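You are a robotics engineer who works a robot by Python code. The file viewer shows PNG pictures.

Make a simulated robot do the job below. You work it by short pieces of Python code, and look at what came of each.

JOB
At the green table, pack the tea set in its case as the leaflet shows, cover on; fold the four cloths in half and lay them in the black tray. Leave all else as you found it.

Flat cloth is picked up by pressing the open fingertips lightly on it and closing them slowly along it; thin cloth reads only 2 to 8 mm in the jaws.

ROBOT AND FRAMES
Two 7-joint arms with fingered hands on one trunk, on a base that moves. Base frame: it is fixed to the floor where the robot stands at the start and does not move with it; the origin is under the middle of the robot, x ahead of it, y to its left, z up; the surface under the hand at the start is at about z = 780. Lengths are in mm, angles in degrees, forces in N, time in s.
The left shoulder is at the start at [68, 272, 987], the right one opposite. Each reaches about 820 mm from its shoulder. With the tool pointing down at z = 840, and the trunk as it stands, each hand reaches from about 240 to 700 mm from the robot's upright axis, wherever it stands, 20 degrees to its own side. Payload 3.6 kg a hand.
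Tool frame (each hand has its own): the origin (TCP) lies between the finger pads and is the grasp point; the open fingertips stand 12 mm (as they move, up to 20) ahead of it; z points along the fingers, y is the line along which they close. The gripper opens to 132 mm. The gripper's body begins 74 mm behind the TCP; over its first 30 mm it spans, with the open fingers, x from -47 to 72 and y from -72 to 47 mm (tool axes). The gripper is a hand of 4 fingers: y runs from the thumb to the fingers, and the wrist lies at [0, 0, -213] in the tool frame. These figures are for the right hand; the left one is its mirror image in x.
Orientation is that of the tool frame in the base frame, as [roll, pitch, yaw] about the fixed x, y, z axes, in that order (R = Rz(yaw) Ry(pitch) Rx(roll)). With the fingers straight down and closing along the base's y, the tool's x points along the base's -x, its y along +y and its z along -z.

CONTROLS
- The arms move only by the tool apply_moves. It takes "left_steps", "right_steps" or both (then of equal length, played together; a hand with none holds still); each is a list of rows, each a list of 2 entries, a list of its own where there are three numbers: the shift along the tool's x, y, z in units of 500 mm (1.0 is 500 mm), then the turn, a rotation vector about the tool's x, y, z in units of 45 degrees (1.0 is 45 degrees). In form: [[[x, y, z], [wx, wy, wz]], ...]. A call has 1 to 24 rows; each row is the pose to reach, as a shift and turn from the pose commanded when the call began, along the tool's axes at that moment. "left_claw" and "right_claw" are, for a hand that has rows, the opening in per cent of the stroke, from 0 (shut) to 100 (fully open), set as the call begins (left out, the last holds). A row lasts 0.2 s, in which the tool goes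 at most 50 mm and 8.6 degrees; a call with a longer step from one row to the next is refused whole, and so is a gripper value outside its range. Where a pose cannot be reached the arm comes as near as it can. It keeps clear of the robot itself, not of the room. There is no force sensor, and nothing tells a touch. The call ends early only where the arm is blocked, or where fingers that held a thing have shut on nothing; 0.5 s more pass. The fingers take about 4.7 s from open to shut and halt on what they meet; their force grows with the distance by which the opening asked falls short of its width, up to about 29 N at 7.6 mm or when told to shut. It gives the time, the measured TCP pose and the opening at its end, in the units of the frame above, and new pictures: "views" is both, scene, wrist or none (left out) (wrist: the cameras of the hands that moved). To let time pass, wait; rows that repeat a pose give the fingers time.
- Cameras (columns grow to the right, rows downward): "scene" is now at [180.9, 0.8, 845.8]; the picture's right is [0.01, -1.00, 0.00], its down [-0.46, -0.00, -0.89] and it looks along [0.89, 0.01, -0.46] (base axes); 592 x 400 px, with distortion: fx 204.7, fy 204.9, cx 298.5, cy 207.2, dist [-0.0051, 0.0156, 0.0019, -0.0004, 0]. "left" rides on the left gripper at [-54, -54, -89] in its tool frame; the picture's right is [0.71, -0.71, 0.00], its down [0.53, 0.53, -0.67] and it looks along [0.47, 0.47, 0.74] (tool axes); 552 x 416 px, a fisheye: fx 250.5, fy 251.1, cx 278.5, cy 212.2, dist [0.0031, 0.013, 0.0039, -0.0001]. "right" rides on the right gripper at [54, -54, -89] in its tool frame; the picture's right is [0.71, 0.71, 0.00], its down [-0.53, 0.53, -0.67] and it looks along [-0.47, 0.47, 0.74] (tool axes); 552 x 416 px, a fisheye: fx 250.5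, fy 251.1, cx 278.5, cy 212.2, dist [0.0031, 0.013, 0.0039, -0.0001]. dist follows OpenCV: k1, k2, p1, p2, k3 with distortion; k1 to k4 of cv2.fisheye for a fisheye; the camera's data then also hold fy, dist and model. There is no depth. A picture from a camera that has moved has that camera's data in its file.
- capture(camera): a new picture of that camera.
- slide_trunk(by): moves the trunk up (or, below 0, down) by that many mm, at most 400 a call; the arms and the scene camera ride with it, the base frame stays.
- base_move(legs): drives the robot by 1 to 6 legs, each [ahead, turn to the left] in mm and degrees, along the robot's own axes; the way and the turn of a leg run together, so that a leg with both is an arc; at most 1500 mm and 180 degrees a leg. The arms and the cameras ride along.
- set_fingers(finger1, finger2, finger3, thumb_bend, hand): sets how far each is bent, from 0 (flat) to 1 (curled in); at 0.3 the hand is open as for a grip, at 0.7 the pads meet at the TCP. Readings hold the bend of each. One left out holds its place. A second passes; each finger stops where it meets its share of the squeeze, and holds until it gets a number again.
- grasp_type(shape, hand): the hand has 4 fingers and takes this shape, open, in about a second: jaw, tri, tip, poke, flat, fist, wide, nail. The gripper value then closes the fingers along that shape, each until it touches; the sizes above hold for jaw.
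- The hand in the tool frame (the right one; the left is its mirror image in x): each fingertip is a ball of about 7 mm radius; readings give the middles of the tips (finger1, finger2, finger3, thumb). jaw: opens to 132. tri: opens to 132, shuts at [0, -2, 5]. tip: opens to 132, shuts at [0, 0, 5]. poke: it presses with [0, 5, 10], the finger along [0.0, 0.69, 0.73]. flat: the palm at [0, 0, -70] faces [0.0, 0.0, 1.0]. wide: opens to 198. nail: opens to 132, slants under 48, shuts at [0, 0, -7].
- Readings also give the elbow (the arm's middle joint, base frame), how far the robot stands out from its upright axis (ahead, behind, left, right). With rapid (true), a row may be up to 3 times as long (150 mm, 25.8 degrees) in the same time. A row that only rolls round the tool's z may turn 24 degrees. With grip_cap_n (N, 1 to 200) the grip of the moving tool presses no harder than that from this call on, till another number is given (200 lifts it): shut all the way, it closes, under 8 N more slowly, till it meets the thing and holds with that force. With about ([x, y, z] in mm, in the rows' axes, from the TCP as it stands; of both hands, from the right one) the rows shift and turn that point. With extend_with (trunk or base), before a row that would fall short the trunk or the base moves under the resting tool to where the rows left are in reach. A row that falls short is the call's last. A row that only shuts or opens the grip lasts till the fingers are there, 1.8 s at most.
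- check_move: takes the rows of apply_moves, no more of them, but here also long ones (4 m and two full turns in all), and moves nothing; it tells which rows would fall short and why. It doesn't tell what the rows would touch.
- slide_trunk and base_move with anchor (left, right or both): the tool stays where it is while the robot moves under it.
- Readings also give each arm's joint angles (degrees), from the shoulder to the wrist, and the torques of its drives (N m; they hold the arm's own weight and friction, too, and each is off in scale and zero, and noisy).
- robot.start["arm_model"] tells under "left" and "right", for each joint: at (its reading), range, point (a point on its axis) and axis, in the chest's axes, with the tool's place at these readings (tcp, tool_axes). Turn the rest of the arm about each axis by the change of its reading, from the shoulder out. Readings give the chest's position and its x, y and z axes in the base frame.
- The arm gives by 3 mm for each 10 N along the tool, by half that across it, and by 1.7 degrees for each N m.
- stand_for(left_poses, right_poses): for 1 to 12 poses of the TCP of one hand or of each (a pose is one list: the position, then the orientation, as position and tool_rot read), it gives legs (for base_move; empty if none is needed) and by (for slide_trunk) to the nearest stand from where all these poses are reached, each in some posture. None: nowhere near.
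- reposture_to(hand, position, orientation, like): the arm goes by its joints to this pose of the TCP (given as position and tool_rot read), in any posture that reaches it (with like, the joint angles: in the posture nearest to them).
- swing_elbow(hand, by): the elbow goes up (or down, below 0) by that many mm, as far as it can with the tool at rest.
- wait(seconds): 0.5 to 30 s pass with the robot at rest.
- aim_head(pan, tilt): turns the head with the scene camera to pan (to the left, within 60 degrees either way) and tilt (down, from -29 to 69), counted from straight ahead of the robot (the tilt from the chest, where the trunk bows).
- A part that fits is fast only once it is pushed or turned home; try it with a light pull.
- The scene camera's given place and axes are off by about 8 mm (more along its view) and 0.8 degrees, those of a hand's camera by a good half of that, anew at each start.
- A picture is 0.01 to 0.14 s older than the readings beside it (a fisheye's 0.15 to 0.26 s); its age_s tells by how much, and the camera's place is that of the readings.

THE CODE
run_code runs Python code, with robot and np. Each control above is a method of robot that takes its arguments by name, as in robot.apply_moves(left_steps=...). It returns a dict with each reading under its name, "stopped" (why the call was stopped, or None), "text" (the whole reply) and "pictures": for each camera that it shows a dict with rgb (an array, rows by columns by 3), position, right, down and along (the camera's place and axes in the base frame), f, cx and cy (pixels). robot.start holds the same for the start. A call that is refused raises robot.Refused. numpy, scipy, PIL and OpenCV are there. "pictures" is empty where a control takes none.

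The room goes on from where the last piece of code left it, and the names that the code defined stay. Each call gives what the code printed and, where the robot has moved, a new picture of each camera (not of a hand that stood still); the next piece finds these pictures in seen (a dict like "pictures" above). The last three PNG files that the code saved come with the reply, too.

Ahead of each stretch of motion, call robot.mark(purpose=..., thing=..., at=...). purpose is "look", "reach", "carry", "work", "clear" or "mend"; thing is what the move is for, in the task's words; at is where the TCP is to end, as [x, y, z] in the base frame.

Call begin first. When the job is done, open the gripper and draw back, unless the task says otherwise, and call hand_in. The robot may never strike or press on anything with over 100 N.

Request:
begin()

```text
The code runs in /workdir/runs/start0.
clock: 0.0
left_position: [353.8, 442.8, 972.7]
left_tool_rot: [179.9, 0.4, -179.9]
left_finger_gap: 131.9
left_shape: jaw
left_bend: [0.3, 0.3, 0.3, 0.3]
left_fingertips: [[-72.9, 0.6, 5.3], [0.2, 73.7, 4.8], [72.7, 0.4, 5.1], [-0.2, -72.9, 5.5]]
left_joint angles: [150.0, 107.2, -114.1, 111.4, -63.8, 106.7, -57.9]
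left_joint torques: [5.68, -6.67, 5.07, -1.52, 0.08, 0.03, 0.07]
left_elbow: [108.0, 565.1, 1091.1]
right_position: [287.5, 25.6, 975.3]
right_tool_rot: [179.7, -0.4, -179.8]
right_finger_gap: 131.9
right_shape: jaw
right_bend: [0.3, 0.3, 0.3, 0.3]
right_fingertips: [[72.0, 0.2, 5.6], [-0.7, 72.0, 5.4], [-72.4, -0.2, 4.7], [0.4, -72.6, 4.4]]
right_joint angles: [126.0, 29.4, -61.6, 102.3, 121.9, -96.9, 16.1]
right_joint torques: [10.23, 5.24, 5.39, -2.14, 0.12, 0.01, 0.05]
right_elbow: [344.2, -255.0, 1138.0]
trunk travel left (down, up): [-232.0, 444.0]
robot x, y, heading: [1.8, -1.5, -0.1]
stands out: [430.0, 260.0, 640.0, 340.0]
chest position: [33.1, 0.1, 954.6]
chest axes: [[0.9879, -0.0001, -0.1552], [0.0001, 1.0, -0.0001], [0.1552, 0.0001, 0.9879]]
head pan, tilt: [0.4, 27.6]
at 0 s; pictures: scene, right, left
```

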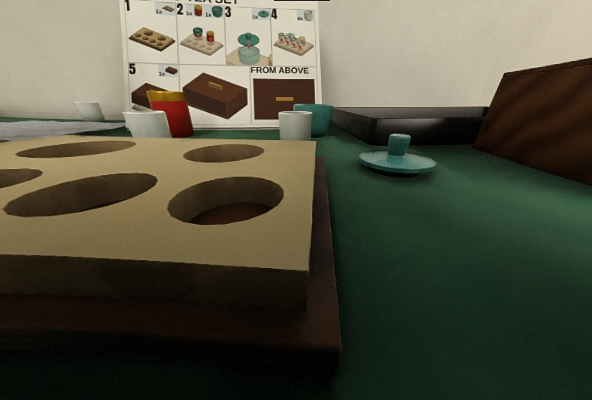

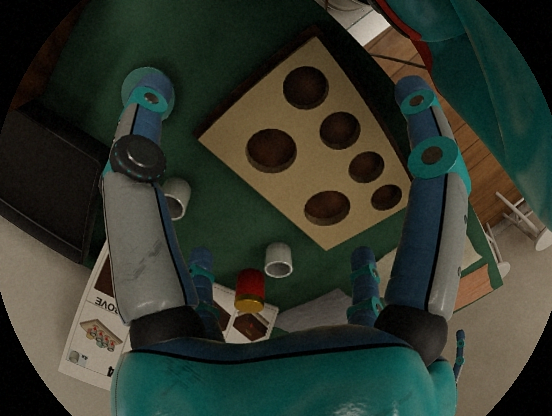

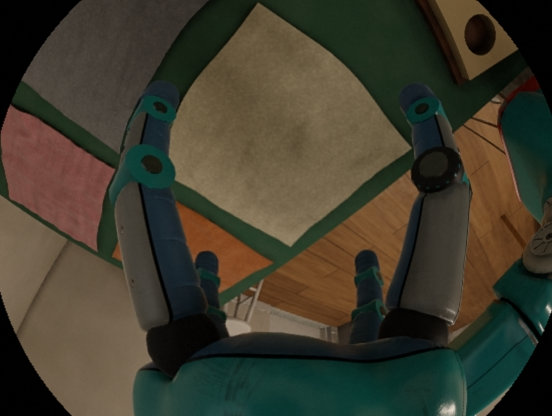

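```python
import json, numpy as np
from PIL import Image
s=robot.start
for k,v in s.items():
    if k=='pictures':
        for c,p in v.items():
            print(c,{kk:(vv if kk!='rgb' else vv.shape) for kk,vv in p.items()})
    else: print(k,v)
print([m for m in dir(robot) if not m.startswith('_')])
im=Image.fromarray(s['pictures']['scene']['rgb'])
im.crop((110,0,340,140)).resize((1380,840),Image.LANCZOS).save('a.png')
```

```text
stopped None
text clock: 0.0
left_position: [353.8, 442.8, 972.7]
left_tool_rot: [179.9, 0.4, -179.9]
left_finger_gap: 131.9
left_shape: jaw
left_bend: [0.3, 0.3, 0.3, 0.3]
left_fingertips: [[-72.9, 0.6, 5.3], [0.2, 73.7, 4.8], [72.7, 0.4, 5.1], [-0.2, -72.9, 5.5]]
left_joint angles: [150.0, 107.2, -114.1, 111.4, -63.8, 106.7, -57.9]
left_joint torques: [5.68, -6.67, 5.07, -1.52, 0.08, 0.03, 0.07]
left_elbow: [108.0, 565.1, 1091.1]
right_position: [287.5, 25.6, 975.3]
right_tool_rot: [179.7, -0.4, -179.8]
right_finger_gap: 131.9
right_shape: jaw
right_bend: [0.3, 0.3, 0.3, 0.3]
right_fingertips: [[72.0, 0.2, 5.6], [-0.7, 72.0, 5.4], [-72.4, -0.2, 4.7], [0.4, -72.6, 4.4]]
right_joint angles: [126.0, 29.4, -61.6, 102.3, 121.9, -96.9, 16.1]
right_joint torques: [10.23, 5.24, 5.39, -2.14, 0.12, 0.01, 0.05]
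right_elbow: [344.2, -255.0, 1138.0]
trunk travel left (down, up): [-232.0, 444.0]
robot x, y, heading: [1.8, -1.5, -0.1]
stands out: [430.0, 260.0, 640.0, 340.0]
chest position: [33.1, 0.1, 954.6]
chest axes: [[0.9879, -0.0001, -0.1552], [0.0001, 1.0, -0.0001], [0.1552, 0.0001, 0.9879]]
head pan, tilt: [0.4, 27.6]
clock 0.0
left_position [353.8, 442.8, 972.7]
left_tool_rot [179.9, 0.4, -179.9]
left_finger_gap 131.9
left_shape jaw
left_bend [0.3, 0.3, 0.3, 0.3]
left_fingertips [[-72.9, 0.6, 5.3], [0.2, 73.7, 4.8], [72.7, 0.4, 5.1], [-0.2, -72.9, 5.5]]
left_joint angles [150.0, 107.2, -114.1, 111.4, -63.8, 106.7, -57.9]
left_joint torques [5.68, -6.67, 5.07, -1.52, 0.08, 0.03, 0.07]
left_elbow [108.0, 565.1, 1091.1]
right_position [287.5, 25.6, 975.3]
right_tool_rot [179.7, -0.4, -179.8]
right_finger_gap 131.9
right_shape jaw
right_bend [0.3, 0.3, 0.3, 0.3]
right_fingertips [[72.0, 0.2, 5.6], [-0.7, 72.0, 5.4], [-72.4, -0.2, 4.7], [0.4, -72.6, 4.4]]
right_joint angles [126.0, 29.4, -61.6, 102.3, 121.9, -96.9, 16.1]
right_joint torques [10.23, 5.24, 5.39, -2.14, 0.12, 0.01, 0.05]
right_elbow [344.2, -255.0, 1138.0]
trunk travel left (down, up) [-232.0, 444.0]
robot x, y, heading [1.8, -1.5, -0.1]
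stands out [430.0, 260.0, 640.0, 340.0]
chest position [33.1, 0.1, 954.6]
chest axes [[0.9879, -0.0001, -0.1552], [0.0001, 1.0, -0.0001], [0.1552, 0.0001, 0.9879]]
head pan, tilt [0.4, 27.6]
scene {'position': array([1.809e+02, 8.000e-01, 8.458e+02]), 'right': array([ 7.7e-03, -1.0e+00,  1.0e-04]), 'down': array([-0.4636, -0.0036, -0.8861]), 'along': array([ 0.886 ,  0.0068, -0.4636]), 'f': 204.7, 'cx': 298.5, 'cy': 207.2, 'fy': 204.9, 'dist': array([-0.0051,  0.0156,  0.0019, -0.0004,  0.    ]), 'model': 'radial', 'age_s': 0.052, 'rgb': (400, 592, 3)}
right {'position': array([ 233.6,  -28.5, 1064.4]), 'right': array([-0.7096,  0.7046,  0.009 ]), 'down': array([0.5285, 0.5236, 0.6682]), 'along': array([ 0.466,  0.479, -0.744]), 'f': 250.5, 'cx': 278.5, 'cy': 212.2, 'fy': 251.1, 'dist': array([ 0.0031,  0.013 ,  0.0039, -0.0001]), 'model': 'fisheye', 'age_s': 0.227, 'rgb': (416, 552, 3)}
left {'position': array([ 406.6,  388.8, 1061.7]), 'right': array([-0.7062, -0.708 , -0.0068]), 'down': array([-0.5313,  0.5236,  0.6661]), 'along': array([-0.468 ,  0.474 , -0.7458]), 'f': 250.5, 'cx': 278.5, 'cy': 212.2, 'fy': 251.1, 'dist': array([ 0.0031,  0.013 ,  0.0039, -0.0001]), 'model': 'fisheye', 'age_s': 0.231, 'rgb': (416, 552, 3)}
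arm_model {'left': {'at': [149.98, 107.21, -114.09, 111.36, -63.75, 106.73, -57.87], 'range': [[-66.0, 170.0], [-23.0, 147.0], [-147.0, 147.0], [2.0, 144.0], [-164.0, 164.0], [-115.0, 115.0], [-172.0, 172.0]], 'point': [[19.0, 214.5, 1.4], [29.0, 271.5, 37.3], [29.0, 360.9, 64.9], [52.5, 564.5, 145.7], [130.6, 541.7, 197.9], [278.3, 442.0, 279.2], [287.2, 442.1, 224.9]], 'axis': [[0.0003, -0.9553, -0.2956], [-0.8663, -0.1479, 0.4772], [0.0004, -0.9554, -0.2953], [0.5869, 0.2393, -0.7735], [-0.7542, 0.509, -0.4148], [0.5236, 0.8474, 0.0878], [-0.1623, -0.0019, 0.9867]], 'slides': [False, False, False, False, False, False, False], 'tcp': [312.8, 442.4, 69.1], 'tool_axes': [[-0.9867, -0.001, -0.1623], [-0.0013, 1.0, 0.0017], [0.1623, 0.0019, -0.9867]]}, 'right': {'at': [125.96, 29.41, -61.59, 102.26, 121.92, -96.95, 16.09], 'range': [[-66.0, 170.0], [-23.0, 147.0], [-147.0, 147.0], [2.0, 144.0], [-164.0, 164.0], [-115.0, 115.0], [-172.0, 172.0]], 'point': [[19.0, -214.6, 1.4], [35.2, -273.2, 31.9], [109.2, -276.3, 89.1], [278.1, -255.2, 229.0], [272.8, -162.4, 255.5], [215.2, 24.1, 271.8], [223.4, 24.4, 217.5]], 'axis': [[-0.0002, -0.9554, 0.2955], [0.5879, -0.2391, -0.7728], [0.7905, -0.0326, 0.6115], [-0.5987, -0.2514, 0.7605], [-0.2939, 0.9522, 0.0834], [0.949, 0.2802, 0.1445], [0.1489, 0.0056, -0.9888]], 'slides': [False, False, False, False, False, False, False], 'tcp': [246.9, 25.3, 61.3], 'tool_axes': [[-0.9888, -0.0032, -0.1489], [-0.004, 1.0, 0.0051], [0.1489, 0.0056, -0.9888]]}}
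['Refused', 'start']
at 0 s; pictures: a.png
```

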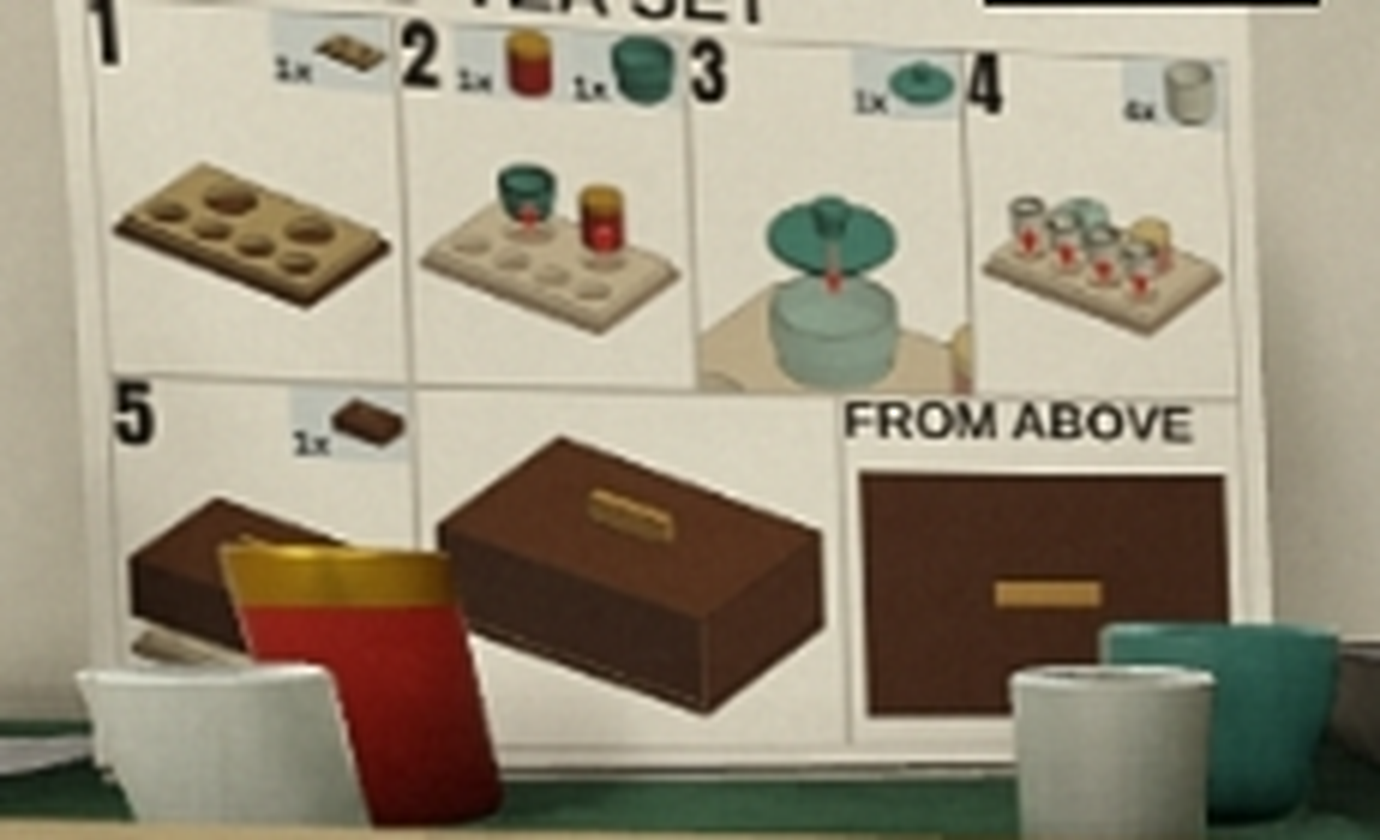

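```python
import cv2
from scipy.spatial.transform import Rotation as Rot
log=[]
def brief(r):
    for k in ['stopped','clock','left_position','left_tool_rot','left_finger_gap','right_position','right_tool_rot','right_finger_gap','trunk travel left (down, up)','robot x, y, heading','head pan, tilt']:
        if k in r: print(k, r[k])
robot.mark(purpose="look",thing="tea set and cloths",at=[287,25,1275])
r=robot.slide_trunk(by=300)
print(r['text'])
r=robot.aim_head(pan=0,tilt=45)
P={}
P['s0']=s['pictures']['scene'];P['r0']=s['pictures']['right'];P['l0']=s['pictures']['left']
P['s1']=r['pictures']['scene']
print({k:v for k,v in P['s1'].items() if k!='rgb'})
```

```text
clock: 4.2
left_position: [354.6, 442.7, 1271.9]
left_tool_rot: [-179.9, 0.6, -180.0]
left_finger_gap: 131.9
left_shape: jaw
left_bend: [0.3, 0.3, 0.3, 0.3]
left_fingertips: [[-72.9, 0.6, 5.3], [0.2, 73.7, 4.8], [72.7, 0.4, 5.1], [-0.2, -72.9, 5.5]]
left_joint angles: [86.8, 98.6, -56.7, 105.3, -65.7, 109.8, -57.3]
left_joint torques: [8.19, 2.14, 5.09, -1.76, 0.13, 0.09, 0.02]
left_elbow: [112.9, 565.0, 1375.0]
right_position: [288.0, 25.7, 1274.3]
right_tool_rot: [179.8, -0.6, -179.8]
right_finger_gap: 131.9
right_shape: jaw
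right_bend: [0.3, 0.3, 0.3, 0.3]
right_fingertips: [[72.0, 0.2, 5.6], [-0.7, 72.0, 5.4], [-72.4, -0.2, 4.7], [0.4, -72.6, 4.4]]
right_joint angles: [107.8, 21.6, -51.3, 97.1, 112.1, -108.1, 15.2]
right_joint torques: [11.55, 5.66, 5.79, -1.52, 0.19, -0.03, 0.03]
right_elbow: [333.1, -243.1, 1387.0]
trunk travel left (down, up): [-532.0, 144.0]
robot x, y, heading: [1.8, -1.5, -0.1]
stands out: [430.0, 260.0, 640.0, 340.0]
chest position: [2.3, 0.1, 1254.6]
chest axes: [[1.0, -0.0001, -0.0066], [0.0001, 1.0, -0.0001], [0.0066, 0.0001, 1.0]]
head pan, tilt: [0.4, 27.6]
{'position': array([1.6480e+02, 2.0000e-01, 1.1258e+03]), 'right': array([ 1.7e-03, -1.0e+00,  1.0e-04]), 'down': array([-0.707 , -0.0012, -0.7072]), 'along': array([ 0.7072,  0.0011, -0.707 ]), 'f': 204.7, 'cx': 298.5, 'cy': 207.2, 'fy': 204.9, 'dist': array([-0.0051,  0.0156,  0.0019, -0.0004,  0.    ]), 'model': 'radial', 'age_s': 0.024}
at 5 s; pictures: scene, right, left
```

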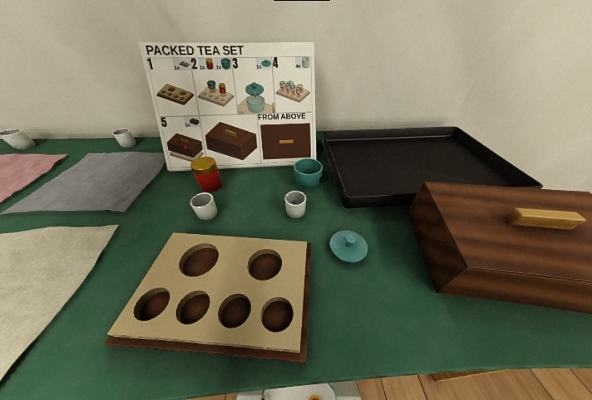

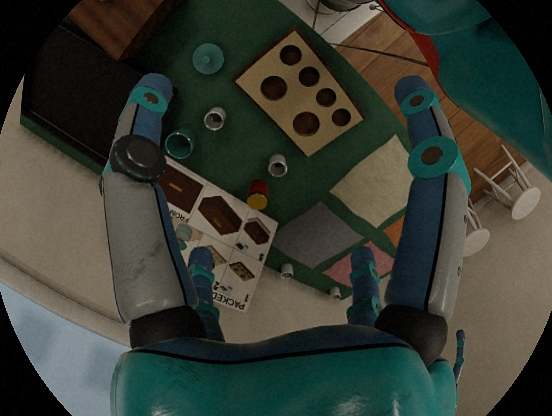

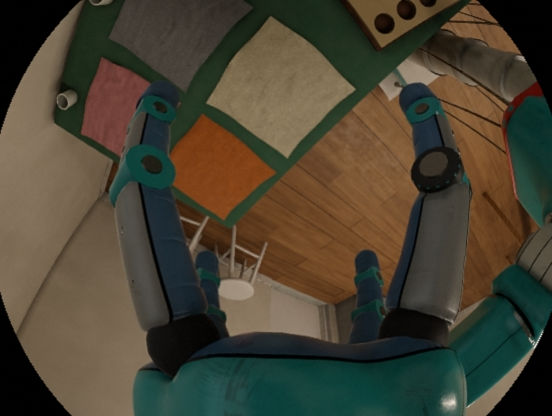

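```python
P['r1']=seen['right'];P['l1']=seen['left']
robot.mark(purpose="look",thing="cloths, cups, tray and cover",at=[288,26,1274])
r=robot.aim_head(pan=50,tilt=40); P['s2']=r['pictures']['scene']
r=robot.aim_head(pan=-35,tilt=42); P['s3']=r['pictures']['scene']
def big(p,name,box=None,k=2):
    im=Image.fromarray(p['rgb'] if isinstance(p,dict) else p)
    if box: im=im.crop(box)
    im.resize((int(im.width*k),int(im.height*k)),Image.LANCZOS).save(name)
big(P['s1'],'a.png',k=2.5);big(P['s2'],'b.png',k=2.5);big(P['s3'],'c.png',k=2.5)
```

```text
at 9 s; pictures: scene, a.png, b.png, c.png
```

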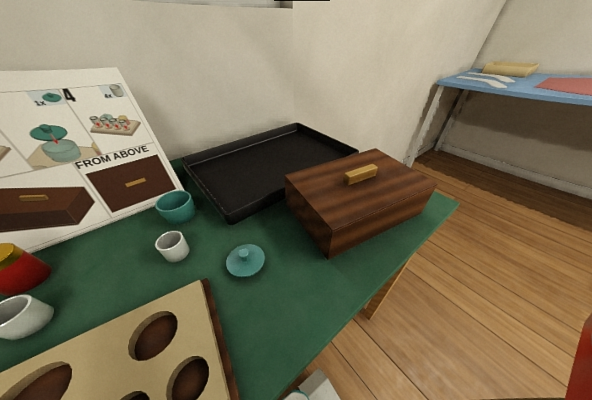

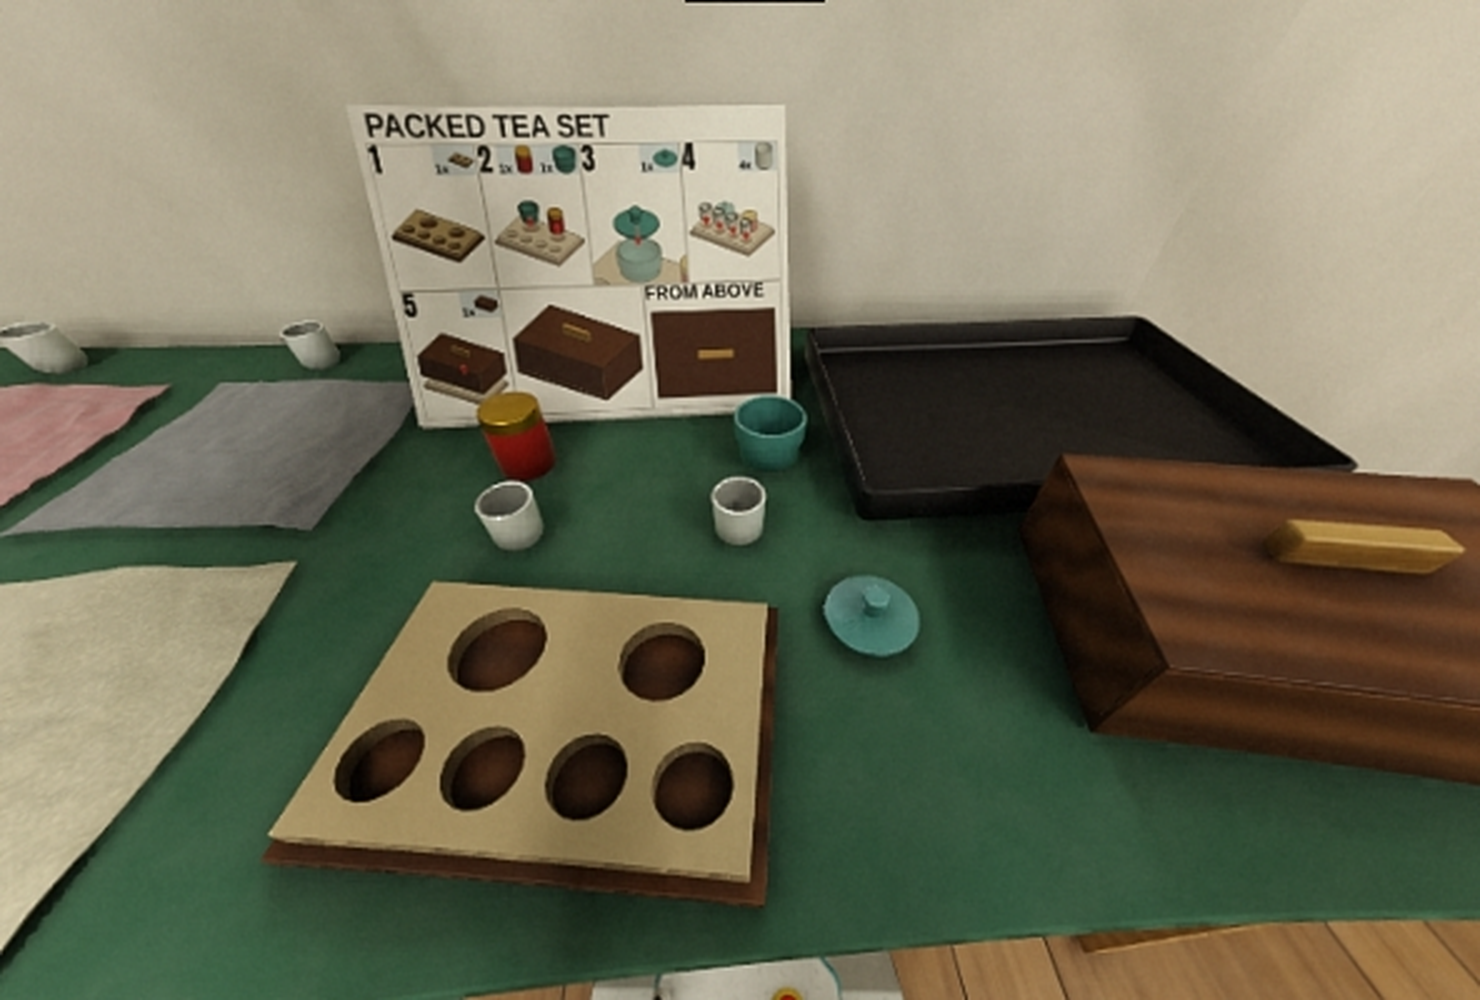

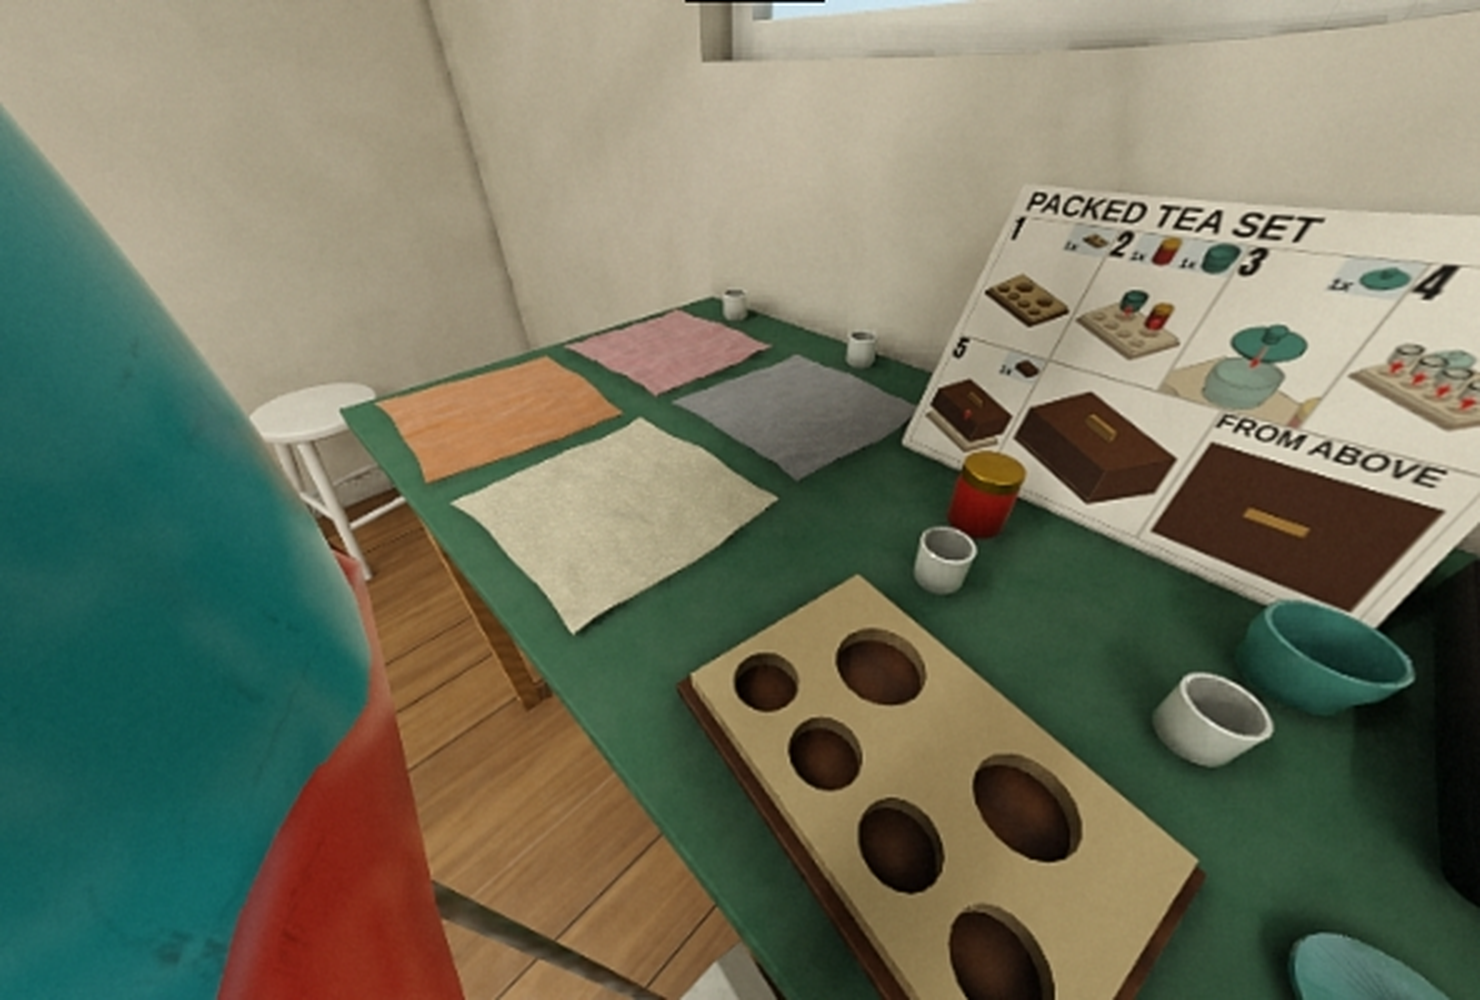

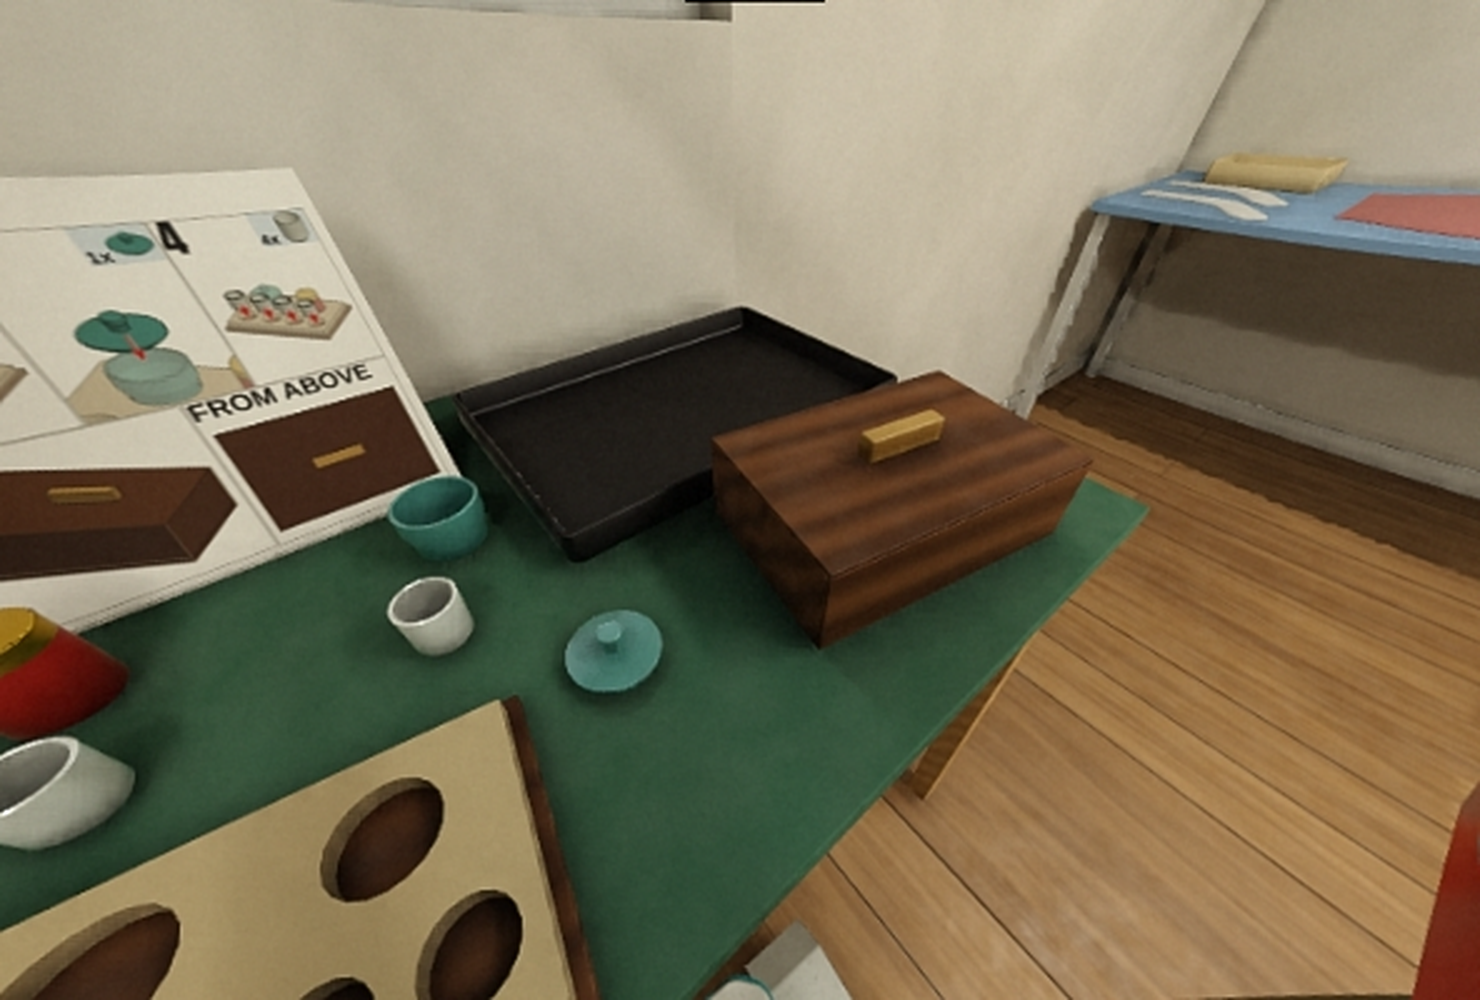

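```python
def proj(p,X):
    X=np.asarray(X,float); d=X-p['position']
    x=d@p['right']; y=d@p['down']; z=d@p['along']
    fy=p.get('fy',p['f']); k=p['dist']
    if p['model']=='fisheye':
        rr=np.hypot(x,y); th=np.arctan2(rr,z)
        td=th*(1+k[0]*th**2+k[1]*th**4+k[2]*th**6+k[3]*th**8)
        u=p['cx']+p['f']*td*x/np.maximum(rr,1e-9); v=p['cy']+fy*td*y/np.maximum(rr,1e-9)
    else:
        zz=np.where(z>1,z,np.nan)
        a=x/zz;b=y/zz;r2=a*a+b*b
        rad=1+k[0]*r2+k[1]*r2**2+k[4]*r2**3
        u=p['cx']+p['f']*(a*rad+2*k[2]*a*b+k[3]*(r2+2*a*a)); v=p['cy']+fy*(b*rad+k[2]*(r2+2*b*b)+2*k[3]*a*b)
    return np.stack([u,v],-1)
def ray(p,uv):
    uv=np.asarray(uv,float); fy=p.get('fy',p['f']); k=p['dist']
    a0=(uv[...,0]-p['cx'])/p['f']; b0=(uv[...,1]-p['cy'])/fy
    if p['model']=='fisheye':
        td=np.hypot(a0,b0); th=td.copy() if hasattr(td,'copy') else td
        for _ in range(30): th=td/(1+k[0]*th**2+k[1]*th**4+k[2]*th**6+k[3]*th**8)
        sc=np.sin(th)/np.maximum(td,1e-9); x=a0*sc;y=b0*sc;z=np.cos(th)
    else:
        a,b=a0,b0
        for _ in range(50):
            r2=a*a+b*b; rad=1+k[0]*r2+k[1]*r2**2+k[4]*r2**3
            a,b=(a0-(2*k[2]*a*b+k[3]*(r2+2*a*a)))/rad,(b0-(k[2]*(r2+2*b*b)+2*k[3]*a*b))/rad
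        x,y,z=a,b,np.ones_like(a)
    d=np.asarray(x)[...,None]*p['right']+np.asarray(y)[...,None]*p['down']+np.asarray(z)[...,None]*p['along']
    return d/np.linalg.norm(d,axis=-1,keepdims=True)
def onz(p,uv,z):
    d=ray(p,uv); t=(z-p['position'][2])/d[...,2]
    return p['position']+d*np.asarray(t)[...,None]
def tri(obs):
    A=np.zeros((3,3));b=np.zeros(3)
    for p,uv in obs:
        d=ray(p,uv); M=np.eye(3)-np.outer(d,d); A+=M;b+=M@p['position']
    X=np.linalg.solve(A,b)
    return X,[np.round(proj(p,X)-uv,1) for p,uv in obs]
def ortho(p,z,xr,yr,k=1.0,grid=50,name=None,gain=1.0):
    # picture: up=+x, left=+y
    xs=np.arange(xr[1],xr[0],-1/k); ys=np.arange(yr[1],yr[0],-1/k)
    Y,X=np.meshgrid(ys,xs)
    uv=np.nan_to_num(proj(p,np.stack([X,Y,np.full_like(X,z)],-1)),nan=-10).astype(np.float32)
    im=cv2.remap(p['rgb'],uv[...,0],uv[...,1],cv2.INTER_CUBIC)
    if gain!=1: im=np.clip(im*float(gain),0,255).astype(np.uint8)
    if grid:
        ov=im.copy()
        for x in np.arange(np.ceil(xr[0]/grid)*grid,xr[1],grid):
            v=int(round((xr[1]-x)*k)); cv2.line(ov,(0,v),(im.shape[1],v),(255,255,255),1)
        for y in np.arange(np.ceil(yr[0]/grid)*grid,yr[1],grid):
            u=int(round((yr[1]-y)*k)); cv2.line(ov,(u,0),(u,im.shape[0]),(255,255,255),1)
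        im=cv2.addWeighted(im,0.78,ov,0.22,0)
        for x in np.arange(np.ceil(xr[0]/grid)*grid,xr[1],grid):
            v=int(round((xr[1]-x)*k)); cv2.putText(im,str(int(x)),(2,v+4),0,0.4,(255,255,0),1)
        for y in np.arange(np.ceil(yr[0]/grid)*grid,yr[1],grid):
            u=int(round((yr[1]-y)*k)); cv2.putText(im,str(int(y)),(u-12,12),0,0.4,(255,255,0),1)
    if name: Image.fromarray(im).save(name)
    return im
ortho(P['s1'],780,(100,950),(-750,650),1.1,name='a.png')
ortho(P['s2'],780,(100,950),(-150,1150),1.1,name='b.png')
ortho(P['l1'],780,(100,950),(-150,1150),1.1,name='c.png',gain=1.5);
```

```text
at 9 s; pictures: a.png, b.png, c.png
```

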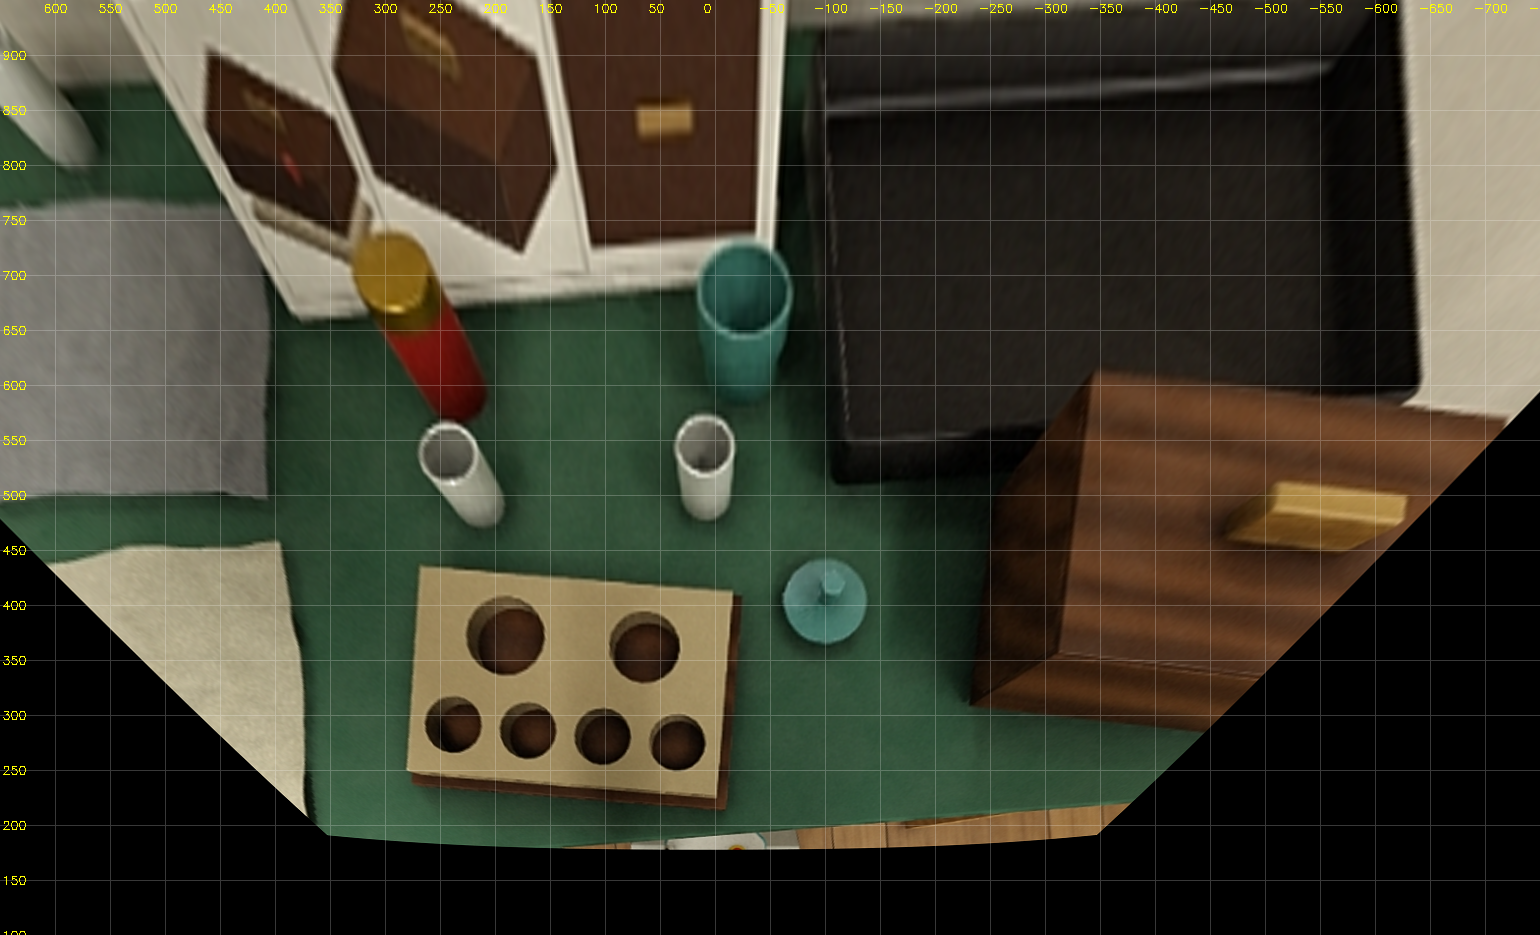

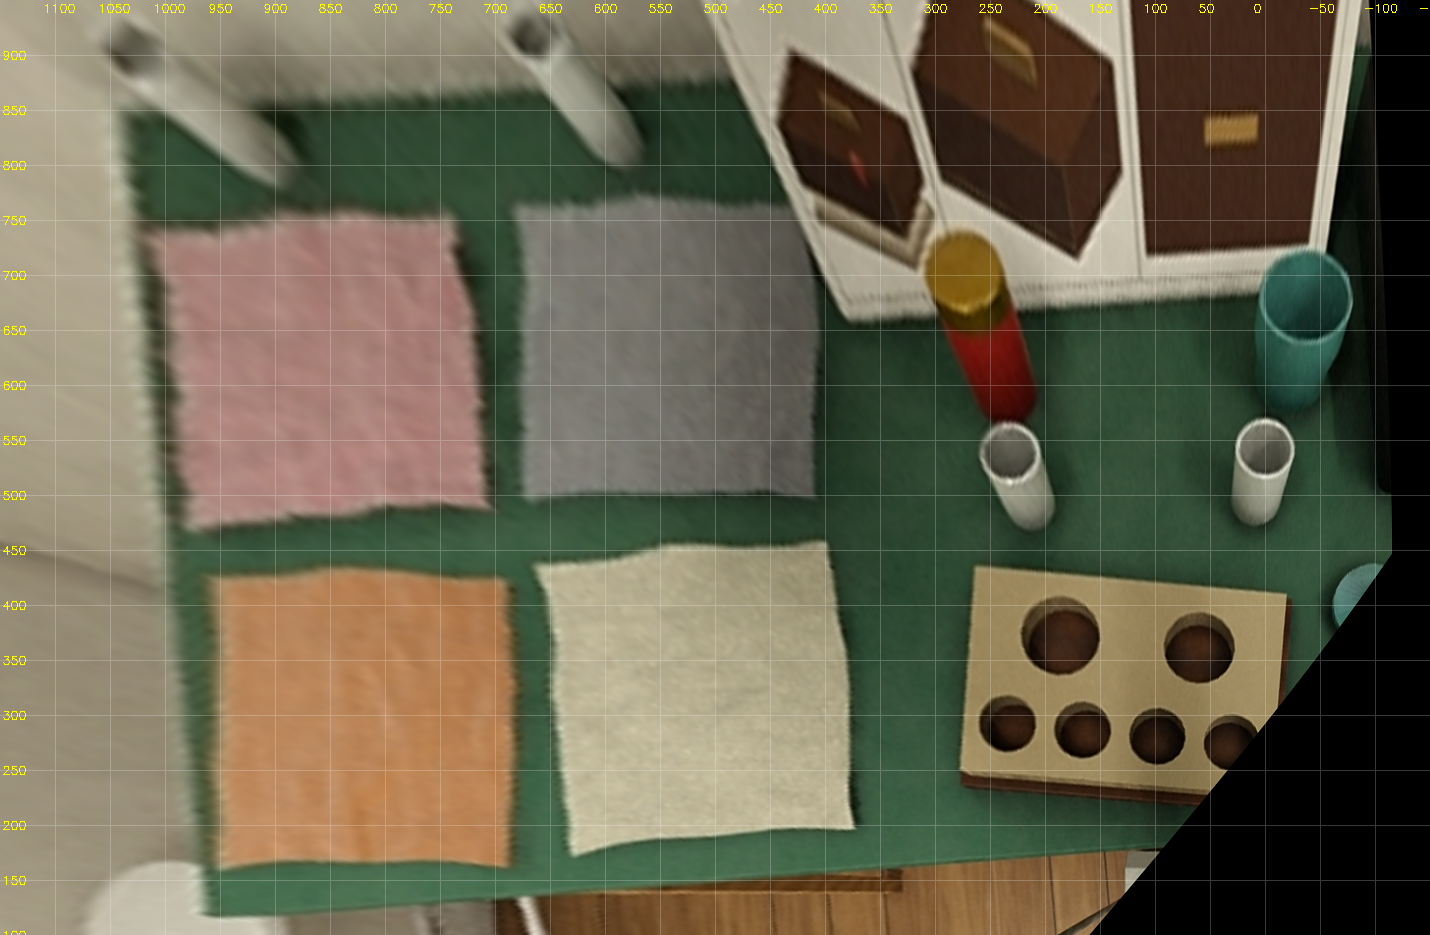

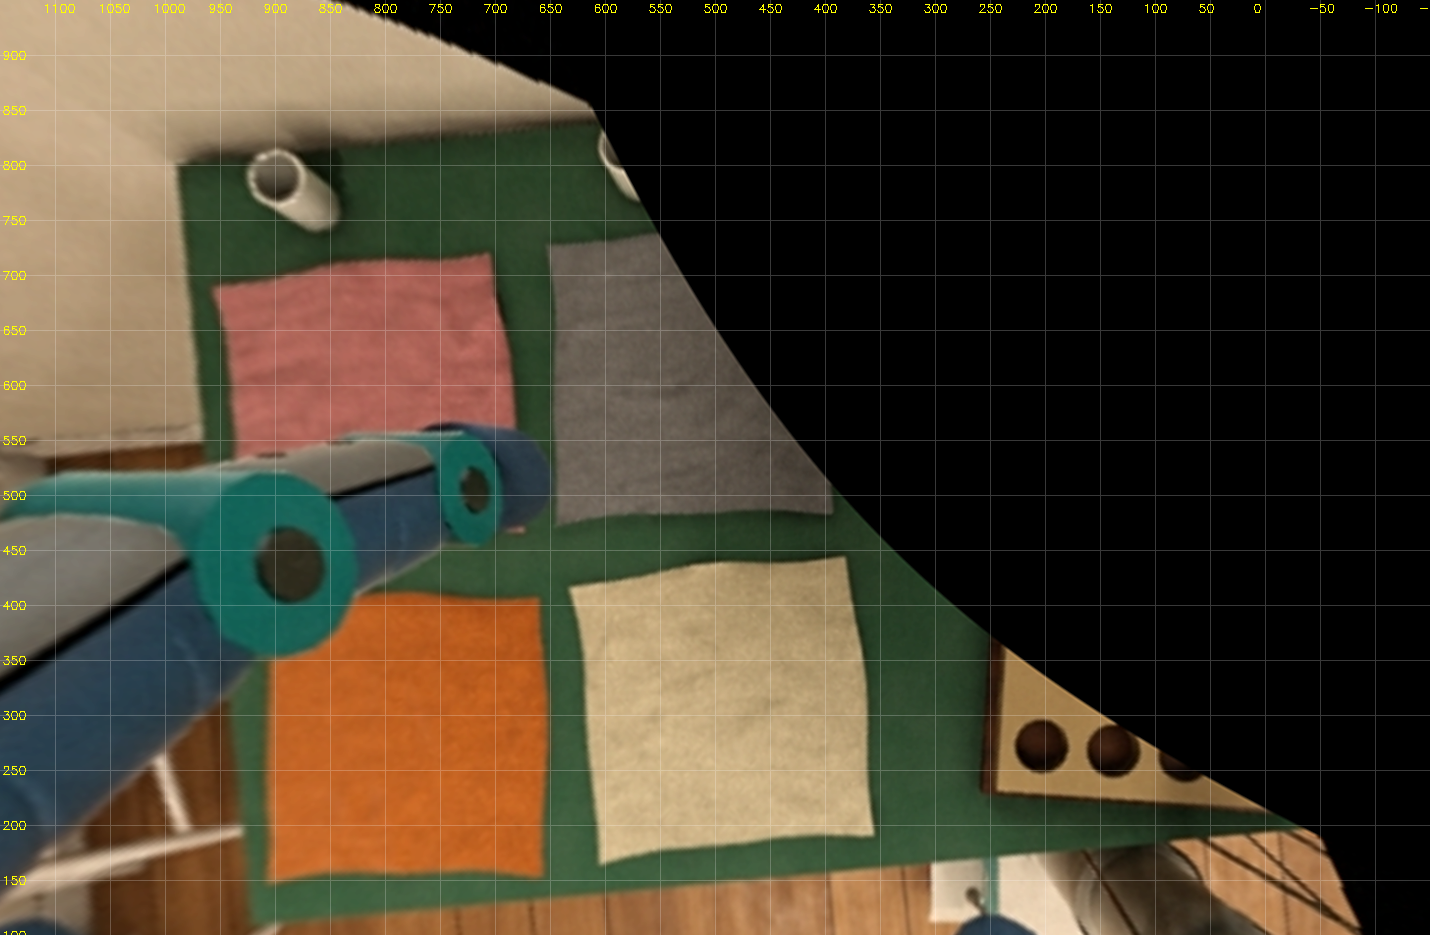

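```python
def zoom(p,name,box,k=4,gain=1.0,step=20,marks=None):
    a=p['rgb']
    x0,y0,x1,y1=box
    # pixel centre convention: out=(in-x0)*k
    M=np.array([[k,0,-x0*k],[0,k,-y0*k]],float)
    im=cv2.warpAffine(a,M,(int((x1-x0)*k),int((y1-y0)*k)),flags=cv2.INTER_CUBIC)
    im=np.clip(255*(im/255.)**(1/gain),0,255).astype(np.uint8)
    if step:
        for x in range(int(np.ceil(x0/step)*step),int(x1),step):
            u=int((x-x0)*k); cv2.line(im,(u,0),(u,6),(255,255,0),1); cv2.putText(im,str(x),(u-12,18),0,0.4,(255,255,0),1)
        for y in range(int(np.ceil(y0/step)*step),int(y1),step):
            v=int((y-y0)*k); cv2.line(im,(0,v),(6,v),(255,255,0),1); cv2.putText(im,str(y),(8,v+4),0,0.4,(255,255,0),1)
    if marks is not None:
        for m in np.asarray(marks).reshape(-1,2):
            if np.all(np.isfinite(m)): cv2.circle(im,(int(round((m[0]-x0)*k)),int(round((m[1]-y0)*k))),2,(255,0,255),-1)
    if name: Image.fromarray(im).save(name)
    return im
zoom(P['r0'],'a.png',(100,0,520,340),3.5,1.5)
zoom(P['r1'],'b.png',(10,0,430,340),3.5,1.5)
zoom(P['l1'],'c.png',(40,0,480,240),3.5,1.5);
```

```text
at 9 s; pictures: a.png, b.png, c.png
```

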